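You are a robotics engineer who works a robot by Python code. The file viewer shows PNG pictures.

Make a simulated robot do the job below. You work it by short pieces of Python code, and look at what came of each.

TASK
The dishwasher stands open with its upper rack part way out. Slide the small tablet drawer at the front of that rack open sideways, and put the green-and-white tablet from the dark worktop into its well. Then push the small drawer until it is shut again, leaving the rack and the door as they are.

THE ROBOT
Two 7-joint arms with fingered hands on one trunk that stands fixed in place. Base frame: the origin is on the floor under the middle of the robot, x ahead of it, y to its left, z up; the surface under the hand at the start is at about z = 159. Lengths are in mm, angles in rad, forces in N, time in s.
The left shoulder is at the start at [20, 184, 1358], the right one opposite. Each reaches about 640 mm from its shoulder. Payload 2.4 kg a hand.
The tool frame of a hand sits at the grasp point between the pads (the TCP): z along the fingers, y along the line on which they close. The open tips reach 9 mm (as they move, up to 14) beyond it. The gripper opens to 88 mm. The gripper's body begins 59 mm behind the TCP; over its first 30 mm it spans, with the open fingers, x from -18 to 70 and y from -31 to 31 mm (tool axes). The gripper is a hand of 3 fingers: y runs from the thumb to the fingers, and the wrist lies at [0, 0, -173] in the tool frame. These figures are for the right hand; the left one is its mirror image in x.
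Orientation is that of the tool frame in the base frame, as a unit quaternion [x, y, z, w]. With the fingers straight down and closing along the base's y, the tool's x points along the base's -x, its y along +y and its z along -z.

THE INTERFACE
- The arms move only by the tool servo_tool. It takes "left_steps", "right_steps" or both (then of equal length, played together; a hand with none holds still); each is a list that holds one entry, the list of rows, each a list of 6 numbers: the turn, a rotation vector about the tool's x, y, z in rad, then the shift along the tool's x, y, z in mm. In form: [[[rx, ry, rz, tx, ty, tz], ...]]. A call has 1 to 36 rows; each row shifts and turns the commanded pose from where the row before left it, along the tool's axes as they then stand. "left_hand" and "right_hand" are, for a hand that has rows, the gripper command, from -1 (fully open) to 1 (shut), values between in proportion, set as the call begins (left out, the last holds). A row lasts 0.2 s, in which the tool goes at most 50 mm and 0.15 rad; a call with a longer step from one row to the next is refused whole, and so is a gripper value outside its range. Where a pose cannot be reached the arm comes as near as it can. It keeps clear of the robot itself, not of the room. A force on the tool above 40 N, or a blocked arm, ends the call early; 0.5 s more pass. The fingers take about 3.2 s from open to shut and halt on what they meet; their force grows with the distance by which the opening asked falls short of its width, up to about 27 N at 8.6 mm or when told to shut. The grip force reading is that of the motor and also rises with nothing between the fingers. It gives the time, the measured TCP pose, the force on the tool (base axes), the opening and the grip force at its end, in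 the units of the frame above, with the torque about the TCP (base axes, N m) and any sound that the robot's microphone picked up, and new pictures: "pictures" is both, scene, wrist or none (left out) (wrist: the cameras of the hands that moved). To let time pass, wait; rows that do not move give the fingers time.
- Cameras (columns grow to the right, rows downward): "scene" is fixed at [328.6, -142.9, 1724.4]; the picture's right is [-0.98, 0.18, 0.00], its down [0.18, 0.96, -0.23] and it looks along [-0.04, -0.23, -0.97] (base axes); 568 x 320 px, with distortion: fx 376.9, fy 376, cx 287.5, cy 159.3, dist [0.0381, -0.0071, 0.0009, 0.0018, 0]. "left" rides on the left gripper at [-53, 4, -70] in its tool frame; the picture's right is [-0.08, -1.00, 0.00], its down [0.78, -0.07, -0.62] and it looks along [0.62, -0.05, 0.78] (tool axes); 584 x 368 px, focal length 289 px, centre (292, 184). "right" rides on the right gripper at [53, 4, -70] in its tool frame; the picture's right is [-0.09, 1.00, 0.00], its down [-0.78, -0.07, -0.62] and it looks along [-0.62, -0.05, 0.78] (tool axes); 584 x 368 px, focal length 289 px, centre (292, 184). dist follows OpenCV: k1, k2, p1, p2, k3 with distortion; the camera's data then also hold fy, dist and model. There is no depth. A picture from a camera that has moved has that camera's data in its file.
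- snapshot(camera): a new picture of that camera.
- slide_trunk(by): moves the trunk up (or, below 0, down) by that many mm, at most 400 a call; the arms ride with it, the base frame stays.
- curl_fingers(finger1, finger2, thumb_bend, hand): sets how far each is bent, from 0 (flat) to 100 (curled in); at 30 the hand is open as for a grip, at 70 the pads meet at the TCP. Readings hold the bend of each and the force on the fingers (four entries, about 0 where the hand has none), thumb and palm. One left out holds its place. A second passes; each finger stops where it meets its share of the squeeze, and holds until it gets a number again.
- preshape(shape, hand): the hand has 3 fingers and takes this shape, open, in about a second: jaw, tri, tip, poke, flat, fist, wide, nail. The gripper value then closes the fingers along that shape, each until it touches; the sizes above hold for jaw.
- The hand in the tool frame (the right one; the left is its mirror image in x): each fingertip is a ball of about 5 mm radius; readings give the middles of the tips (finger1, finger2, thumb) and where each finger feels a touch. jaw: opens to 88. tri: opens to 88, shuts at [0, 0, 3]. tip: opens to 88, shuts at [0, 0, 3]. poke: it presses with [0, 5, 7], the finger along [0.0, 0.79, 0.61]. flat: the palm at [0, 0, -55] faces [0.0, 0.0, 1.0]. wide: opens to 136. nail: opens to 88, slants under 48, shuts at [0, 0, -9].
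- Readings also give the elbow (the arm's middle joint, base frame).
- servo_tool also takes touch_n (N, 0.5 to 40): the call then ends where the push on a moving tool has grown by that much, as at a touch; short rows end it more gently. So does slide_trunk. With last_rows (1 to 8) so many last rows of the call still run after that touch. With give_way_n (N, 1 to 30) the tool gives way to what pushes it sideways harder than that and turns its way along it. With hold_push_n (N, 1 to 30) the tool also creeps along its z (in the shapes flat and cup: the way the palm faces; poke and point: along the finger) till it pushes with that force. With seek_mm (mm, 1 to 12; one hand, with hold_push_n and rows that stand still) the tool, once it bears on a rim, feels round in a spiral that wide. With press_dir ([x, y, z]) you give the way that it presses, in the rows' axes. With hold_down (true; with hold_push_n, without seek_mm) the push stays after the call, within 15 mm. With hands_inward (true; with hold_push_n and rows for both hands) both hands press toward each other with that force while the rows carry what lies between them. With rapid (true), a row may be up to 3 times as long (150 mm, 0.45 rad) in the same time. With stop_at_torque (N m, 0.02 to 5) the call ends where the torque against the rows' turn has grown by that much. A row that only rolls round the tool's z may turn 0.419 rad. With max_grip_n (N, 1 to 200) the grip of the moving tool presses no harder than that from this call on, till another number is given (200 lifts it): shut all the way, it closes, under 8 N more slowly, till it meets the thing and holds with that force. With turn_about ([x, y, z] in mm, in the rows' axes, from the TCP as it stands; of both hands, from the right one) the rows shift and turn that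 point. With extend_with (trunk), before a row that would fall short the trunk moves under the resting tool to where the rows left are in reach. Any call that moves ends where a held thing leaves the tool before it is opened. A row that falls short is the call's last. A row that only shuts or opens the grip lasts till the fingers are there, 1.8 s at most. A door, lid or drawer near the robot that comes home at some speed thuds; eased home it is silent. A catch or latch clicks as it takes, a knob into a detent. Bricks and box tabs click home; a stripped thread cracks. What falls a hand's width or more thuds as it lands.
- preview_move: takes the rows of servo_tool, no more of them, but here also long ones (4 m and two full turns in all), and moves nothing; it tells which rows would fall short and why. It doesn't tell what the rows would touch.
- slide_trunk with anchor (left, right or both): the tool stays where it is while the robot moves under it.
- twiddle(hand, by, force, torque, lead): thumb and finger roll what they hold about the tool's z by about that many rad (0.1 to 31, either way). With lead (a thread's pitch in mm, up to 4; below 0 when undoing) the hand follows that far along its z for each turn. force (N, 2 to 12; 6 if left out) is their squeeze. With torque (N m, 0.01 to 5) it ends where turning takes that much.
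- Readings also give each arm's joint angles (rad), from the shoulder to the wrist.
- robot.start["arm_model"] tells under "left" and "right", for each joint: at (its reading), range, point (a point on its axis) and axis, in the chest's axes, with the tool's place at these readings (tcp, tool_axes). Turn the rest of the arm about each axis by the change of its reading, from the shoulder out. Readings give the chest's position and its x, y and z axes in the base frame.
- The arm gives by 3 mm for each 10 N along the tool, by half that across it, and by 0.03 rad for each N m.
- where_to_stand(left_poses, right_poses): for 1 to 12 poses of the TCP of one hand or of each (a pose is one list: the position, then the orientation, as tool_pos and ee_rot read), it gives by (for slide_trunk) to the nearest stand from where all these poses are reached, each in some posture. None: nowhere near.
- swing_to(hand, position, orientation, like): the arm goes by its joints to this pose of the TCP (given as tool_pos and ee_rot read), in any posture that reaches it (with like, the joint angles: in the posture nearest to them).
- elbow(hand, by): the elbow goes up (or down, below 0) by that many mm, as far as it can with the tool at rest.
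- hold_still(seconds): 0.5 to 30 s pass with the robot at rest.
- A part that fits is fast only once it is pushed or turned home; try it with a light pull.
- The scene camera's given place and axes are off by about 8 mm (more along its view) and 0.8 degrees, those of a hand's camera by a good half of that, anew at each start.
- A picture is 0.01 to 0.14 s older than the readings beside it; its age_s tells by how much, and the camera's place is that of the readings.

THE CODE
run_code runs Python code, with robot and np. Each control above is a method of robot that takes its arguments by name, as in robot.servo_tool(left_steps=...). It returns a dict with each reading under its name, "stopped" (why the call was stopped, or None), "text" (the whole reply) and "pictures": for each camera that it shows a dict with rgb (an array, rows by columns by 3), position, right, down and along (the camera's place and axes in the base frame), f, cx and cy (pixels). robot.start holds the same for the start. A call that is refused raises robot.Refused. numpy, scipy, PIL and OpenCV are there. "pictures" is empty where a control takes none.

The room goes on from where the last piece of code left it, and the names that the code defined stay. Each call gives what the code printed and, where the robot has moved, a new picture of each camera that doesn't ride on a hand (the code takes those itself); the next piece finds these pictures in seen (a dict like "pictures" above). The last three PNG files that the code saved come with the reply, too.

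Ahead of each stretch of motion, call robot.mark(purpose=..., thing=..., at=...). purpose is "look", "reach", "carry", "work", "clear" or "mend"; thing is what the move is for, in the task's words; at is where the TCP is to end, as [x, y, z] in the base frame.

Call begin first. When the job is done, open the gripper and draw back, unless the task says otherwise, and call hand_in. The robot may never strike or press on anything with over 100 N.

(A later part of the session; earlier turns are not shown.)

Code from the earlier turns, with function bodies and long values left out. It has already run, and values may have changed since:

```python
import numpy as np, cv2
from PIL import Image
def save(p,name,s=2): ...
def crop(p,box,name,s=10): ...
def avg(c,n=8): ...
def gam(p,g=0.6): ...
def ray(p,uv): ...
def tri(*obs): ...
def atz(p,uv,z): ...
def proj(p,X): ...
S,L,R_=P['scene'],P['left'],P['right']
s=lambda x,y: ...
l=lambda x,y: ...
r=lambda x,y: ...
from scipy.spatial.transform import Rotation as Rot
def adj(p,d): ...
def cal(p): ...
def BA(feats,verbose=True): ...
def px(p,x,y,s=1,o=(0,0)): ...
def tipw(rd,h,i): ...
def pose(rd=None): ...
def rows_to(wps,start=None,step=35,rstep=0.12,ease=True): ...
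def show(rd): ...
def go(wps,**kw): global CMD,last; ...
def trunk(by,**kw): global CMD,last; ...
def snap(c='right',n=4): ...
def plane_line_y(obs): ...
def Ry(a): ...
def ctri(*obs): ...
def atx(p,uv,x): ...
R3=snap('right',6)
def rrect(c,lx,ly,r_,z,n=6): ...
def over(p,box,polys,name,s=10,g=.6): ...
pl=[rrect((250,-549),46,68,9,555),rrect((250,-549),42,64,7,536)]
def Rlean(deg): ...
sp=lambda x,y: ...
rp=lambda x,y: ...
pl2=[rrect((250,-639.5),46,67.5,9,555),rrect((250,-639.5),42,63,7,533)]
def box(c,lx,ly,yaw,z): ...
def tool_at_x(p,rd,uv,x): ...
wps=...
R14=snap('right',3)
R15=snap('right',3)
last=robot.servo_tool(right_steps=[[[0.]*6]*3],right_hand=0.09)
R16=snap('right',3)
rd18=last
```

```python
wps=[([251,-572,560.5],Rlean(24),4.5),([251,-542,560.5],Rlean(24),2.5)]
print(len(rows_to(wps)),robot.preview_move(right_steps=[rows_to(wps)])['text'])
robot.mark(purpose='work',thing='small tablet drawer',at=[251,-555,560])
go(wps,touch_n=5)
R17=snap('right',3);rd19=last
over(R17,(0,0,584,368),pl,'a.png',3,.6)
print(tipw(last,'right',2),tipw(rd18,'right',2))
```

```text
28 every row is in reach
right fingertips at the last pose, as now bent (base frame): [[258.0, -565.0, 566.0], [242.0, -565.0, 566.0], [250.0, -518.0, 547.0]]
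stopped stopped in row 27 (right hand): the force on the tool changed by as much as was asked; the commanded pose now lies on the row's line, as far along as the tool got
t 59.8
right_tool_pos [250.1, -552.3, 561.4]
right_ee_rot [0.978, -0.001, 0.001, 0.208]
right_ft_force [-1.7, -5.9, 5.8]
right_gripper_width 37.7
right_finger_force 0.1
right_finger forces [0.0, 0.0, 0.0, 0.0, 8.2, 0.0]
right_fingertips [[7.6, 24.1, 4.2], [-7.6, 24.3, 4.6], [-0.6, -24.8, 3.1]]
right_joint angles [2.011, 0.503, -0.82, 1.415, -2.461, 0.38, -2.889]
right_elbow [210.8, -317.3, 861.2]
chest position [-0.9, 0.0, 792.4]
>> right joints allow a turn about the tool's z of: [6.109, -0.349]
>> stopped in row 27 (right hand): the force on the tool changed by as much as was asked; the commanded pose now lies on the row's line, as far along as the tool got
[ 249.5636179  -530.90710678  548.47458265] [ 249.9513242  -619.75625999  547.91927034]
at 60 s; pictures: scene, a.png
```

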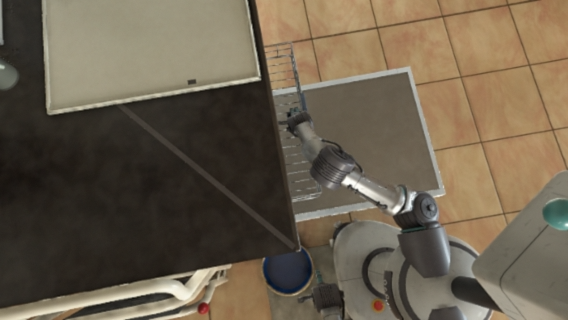

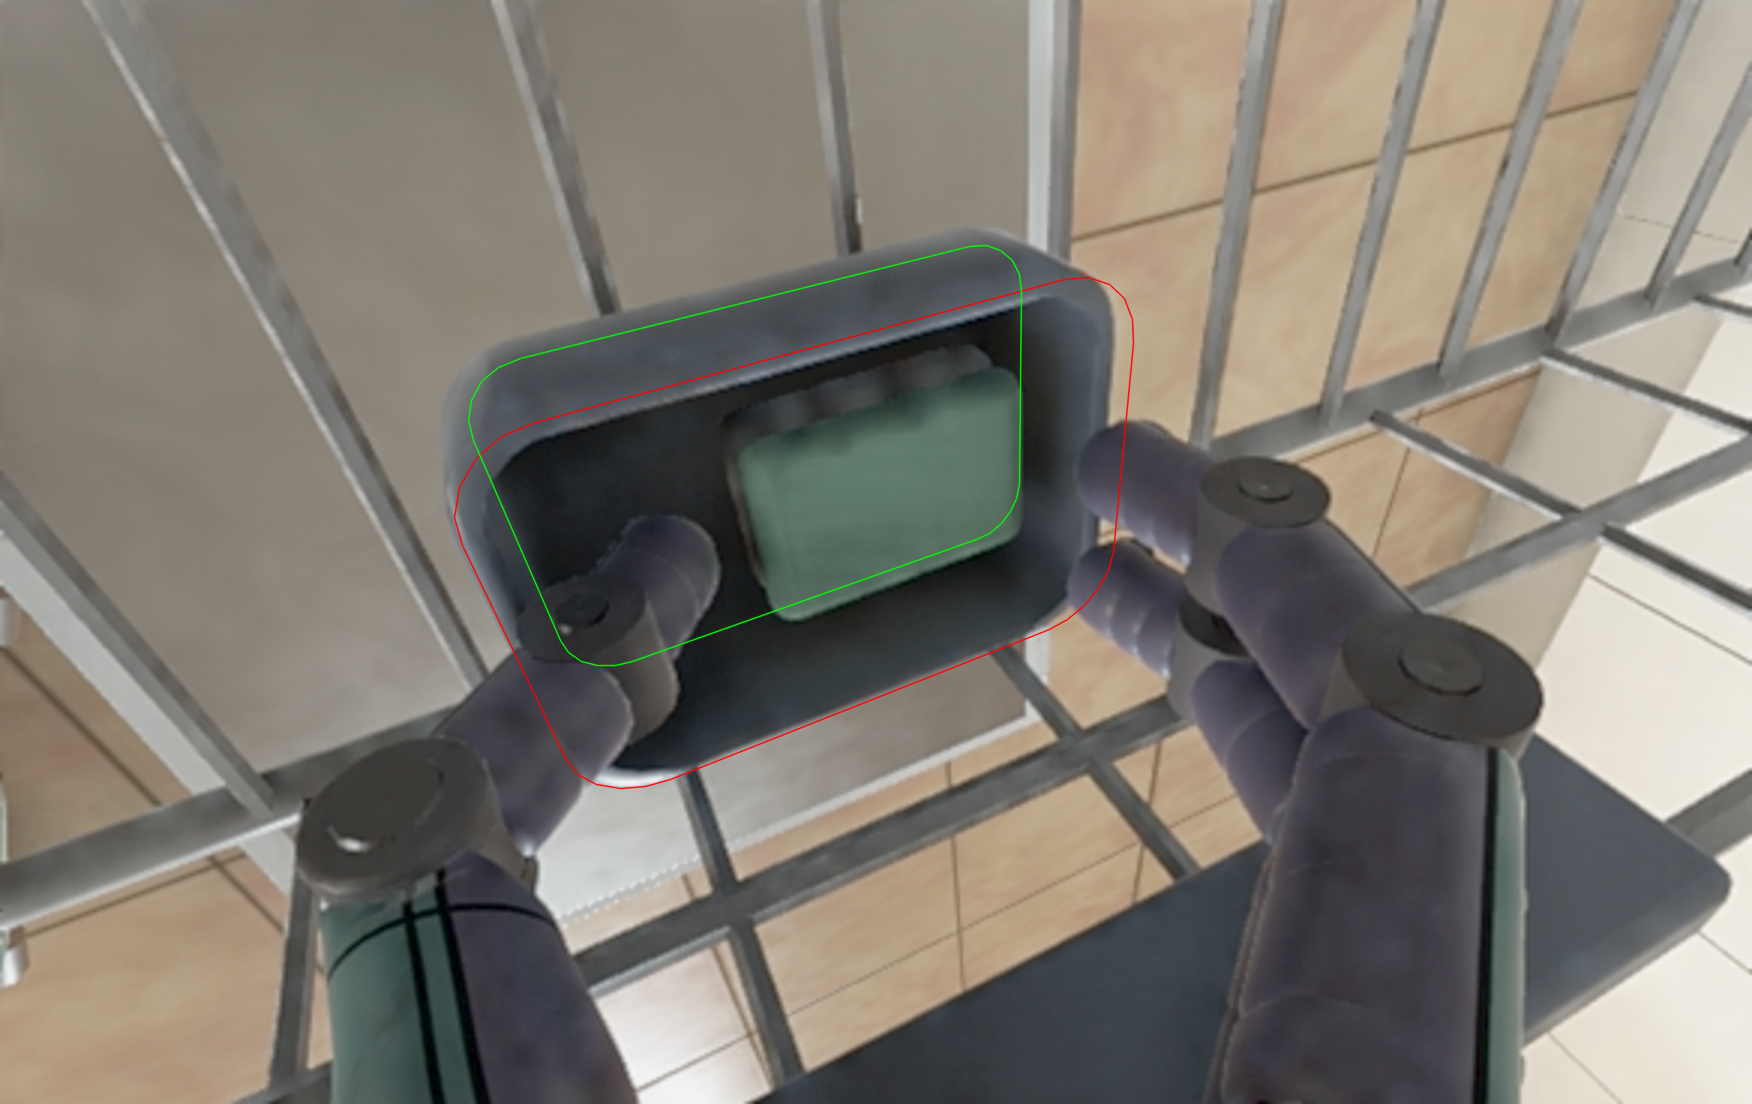

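```python
robot.mark(purpose='clear',thing='small tablet drawer',at=[236,-540,725])
go([([250.5,-555.5,568],Rlean(24),8),([251,-555,590],Rlean(22),12)])
assert not last['stopped']
go([([251,-550,655],Rlean(10),25),([236,-540,725],Ry(np.radians(177)),25)],right_hand=-1,still=3)
R18=snap('right',4);S7=snap('scene',4);rd20=last
over(R18,(200,0,400,130),pl,'a.png',6,.6)
over(R3,(200,0,400,130),pl,'b.png',6,.6)
im=np.hstack([np.array(Image.fromarray(gam(p,.7)['rgb']).crop((220,30,460,310)).resize((840,980),Image.BICUBIC)) for p in (S,S7)]);Image.fromarray(im).save('c.png')
```

```text
stopped None
t 60.9
right_tool_pos [250.5, -554.1, 588.5]
right_ee_rot [0.982, 0.0, -0.004, 0.191]
right_ft_force [-0.2, -0.1, 0.1]
right_gripper_width 40.6
right_finger_force 0.1
right_finger forces [0.0, 0.0, 0.0, 0.0, 0.0, 0.1]
right_fingertips [[7.0, 25.1, 3.8], [-8.3, 25.7, 3.5], [-0.4, -26.7, 3.5]]
right_joint angles [2.07, 0.476, -0.895, 1.4, -2.489, 0.503, -2.88]
right_elbow [206.1, -311.8, 876.4]
chest position [-0.7, 0.0, 792.3]
>> right joints allow a turn about the tool's z of: [6.109, -0.349]
stopped None
t 62.8
right_tool_pos [235.4, -541.2, 723.8]
right_ee_rot [1.0, -0.026, -0.002, -0.001]
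right_ft_force [0.1, 1.0, 0.1]
right_gripper_width 87.1
right_finger_force 0.1
right_finger forces [0.0, 0.0, 0.1, 0.1, 0.1, 0.0]
right_fingertips [[7.8, 49.1, 2.5], [-8.0, 49.0, 3.3], [-0.3, -49.8, 2.9]]
right_joint angles [2.356, 0.571, -1.15, 0.983, -2.623, 1.372, -2.798]
right_elbow [157.6, -334.6, 917.6]
chest position [-0.7, -0.1, 792.3]
>> right joints allow a turn about the tool's z of: [5.934, -0.175]
at 63 s; pictures: scene, a.png, b.png, c.png
```

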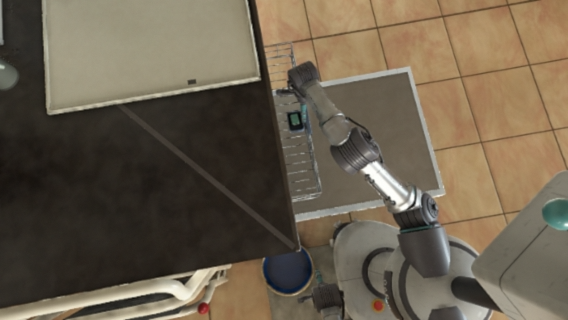

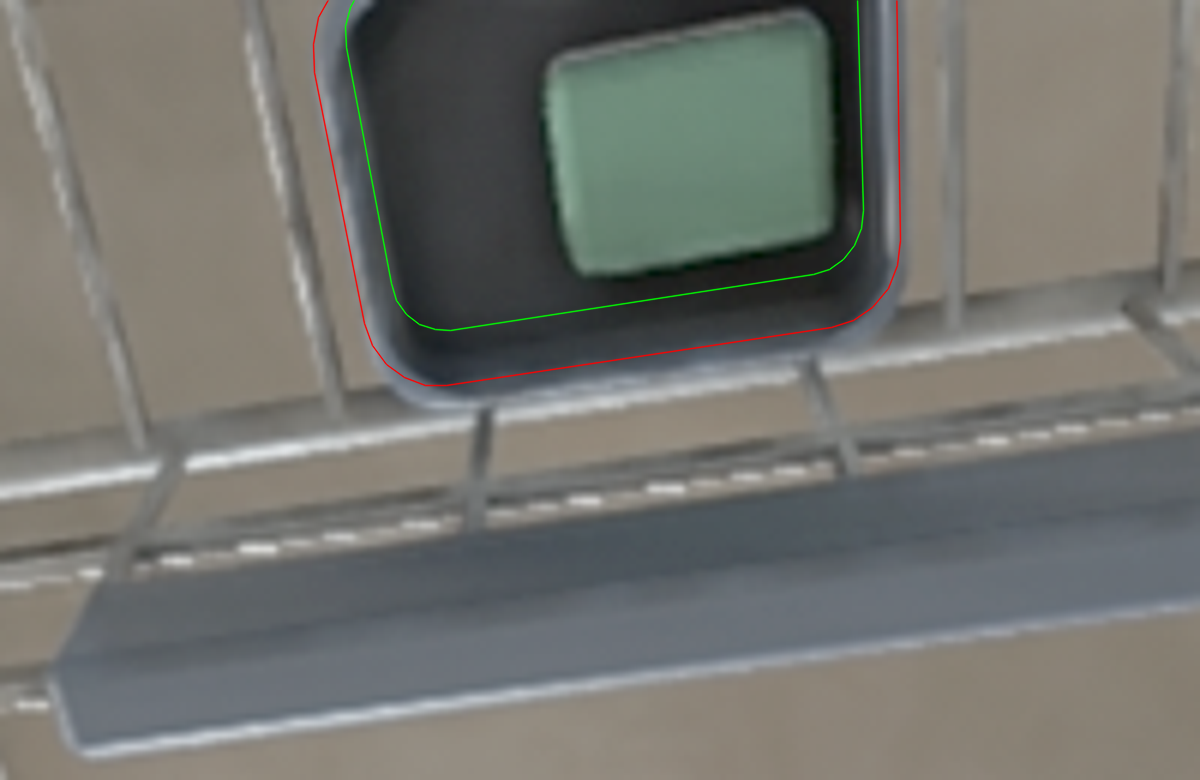

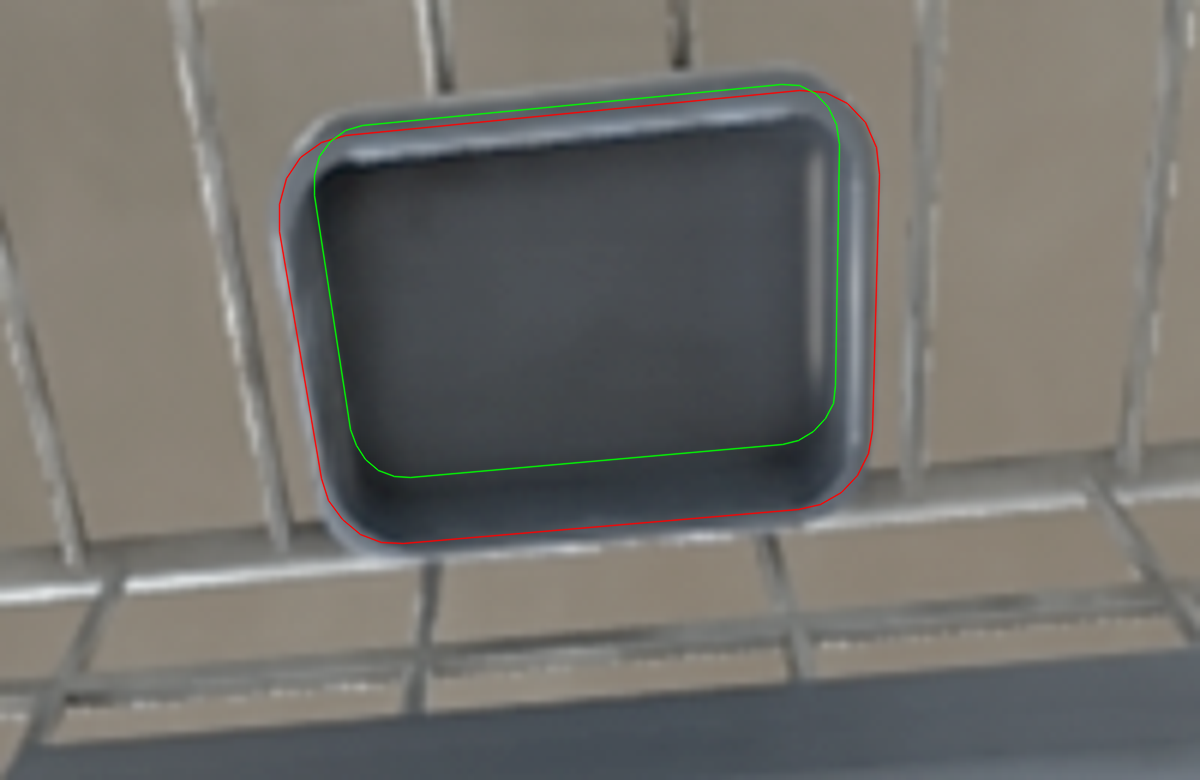

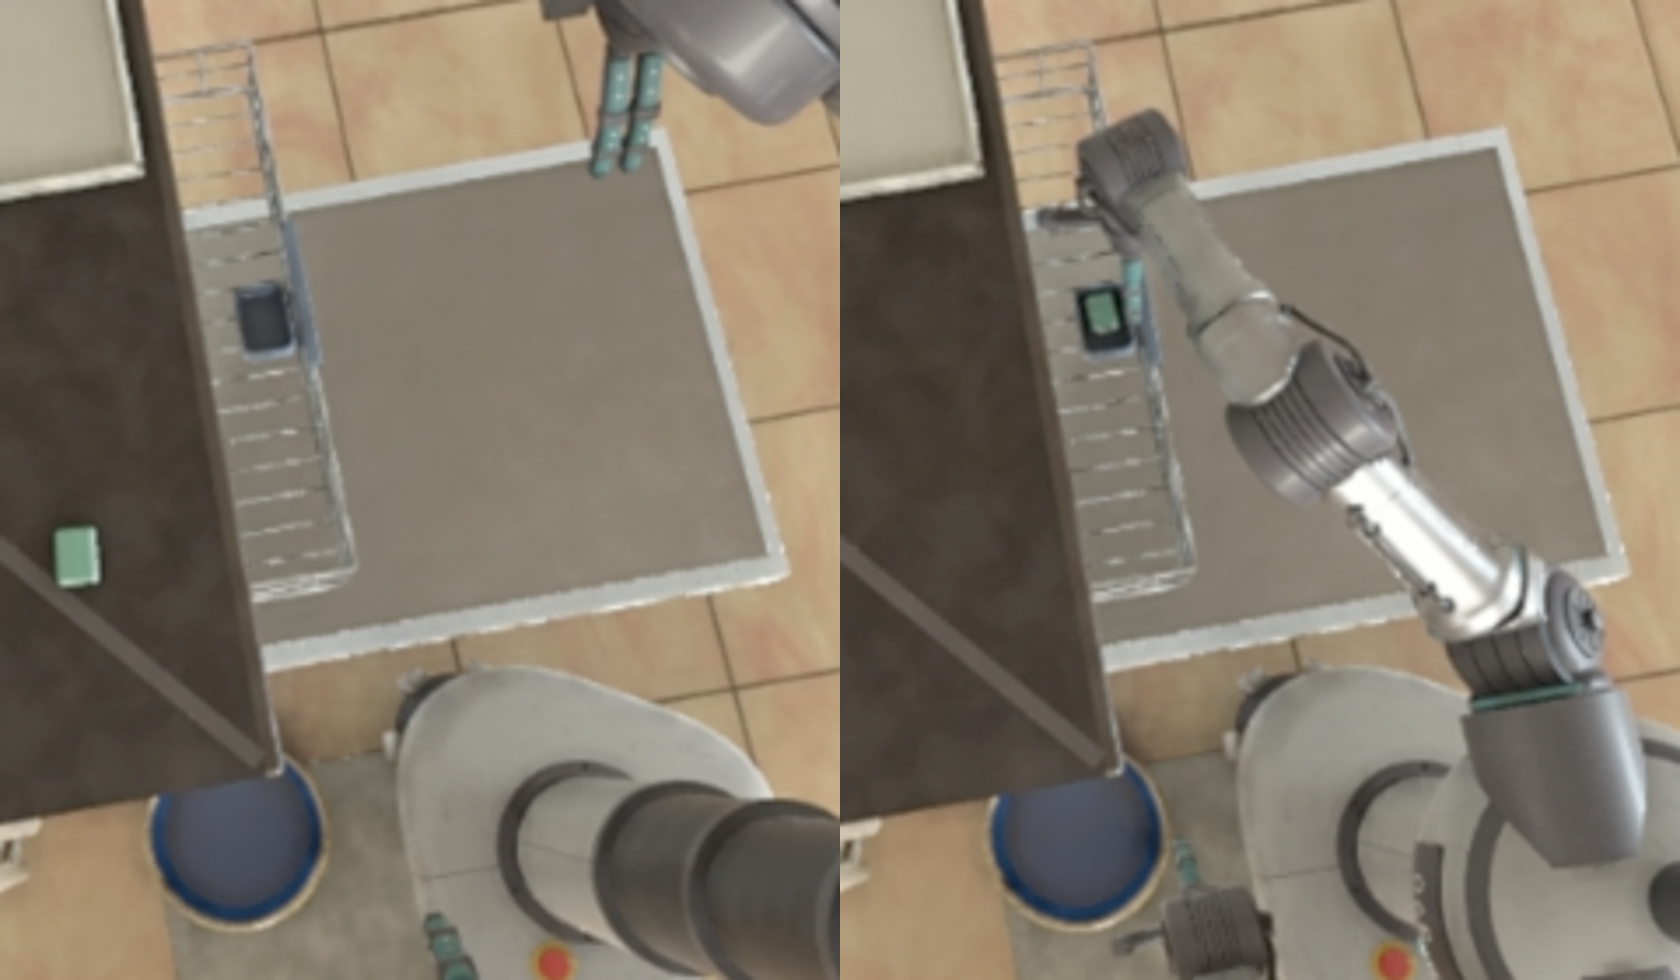

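Request:
hand_in()

```text
Handed in.
```

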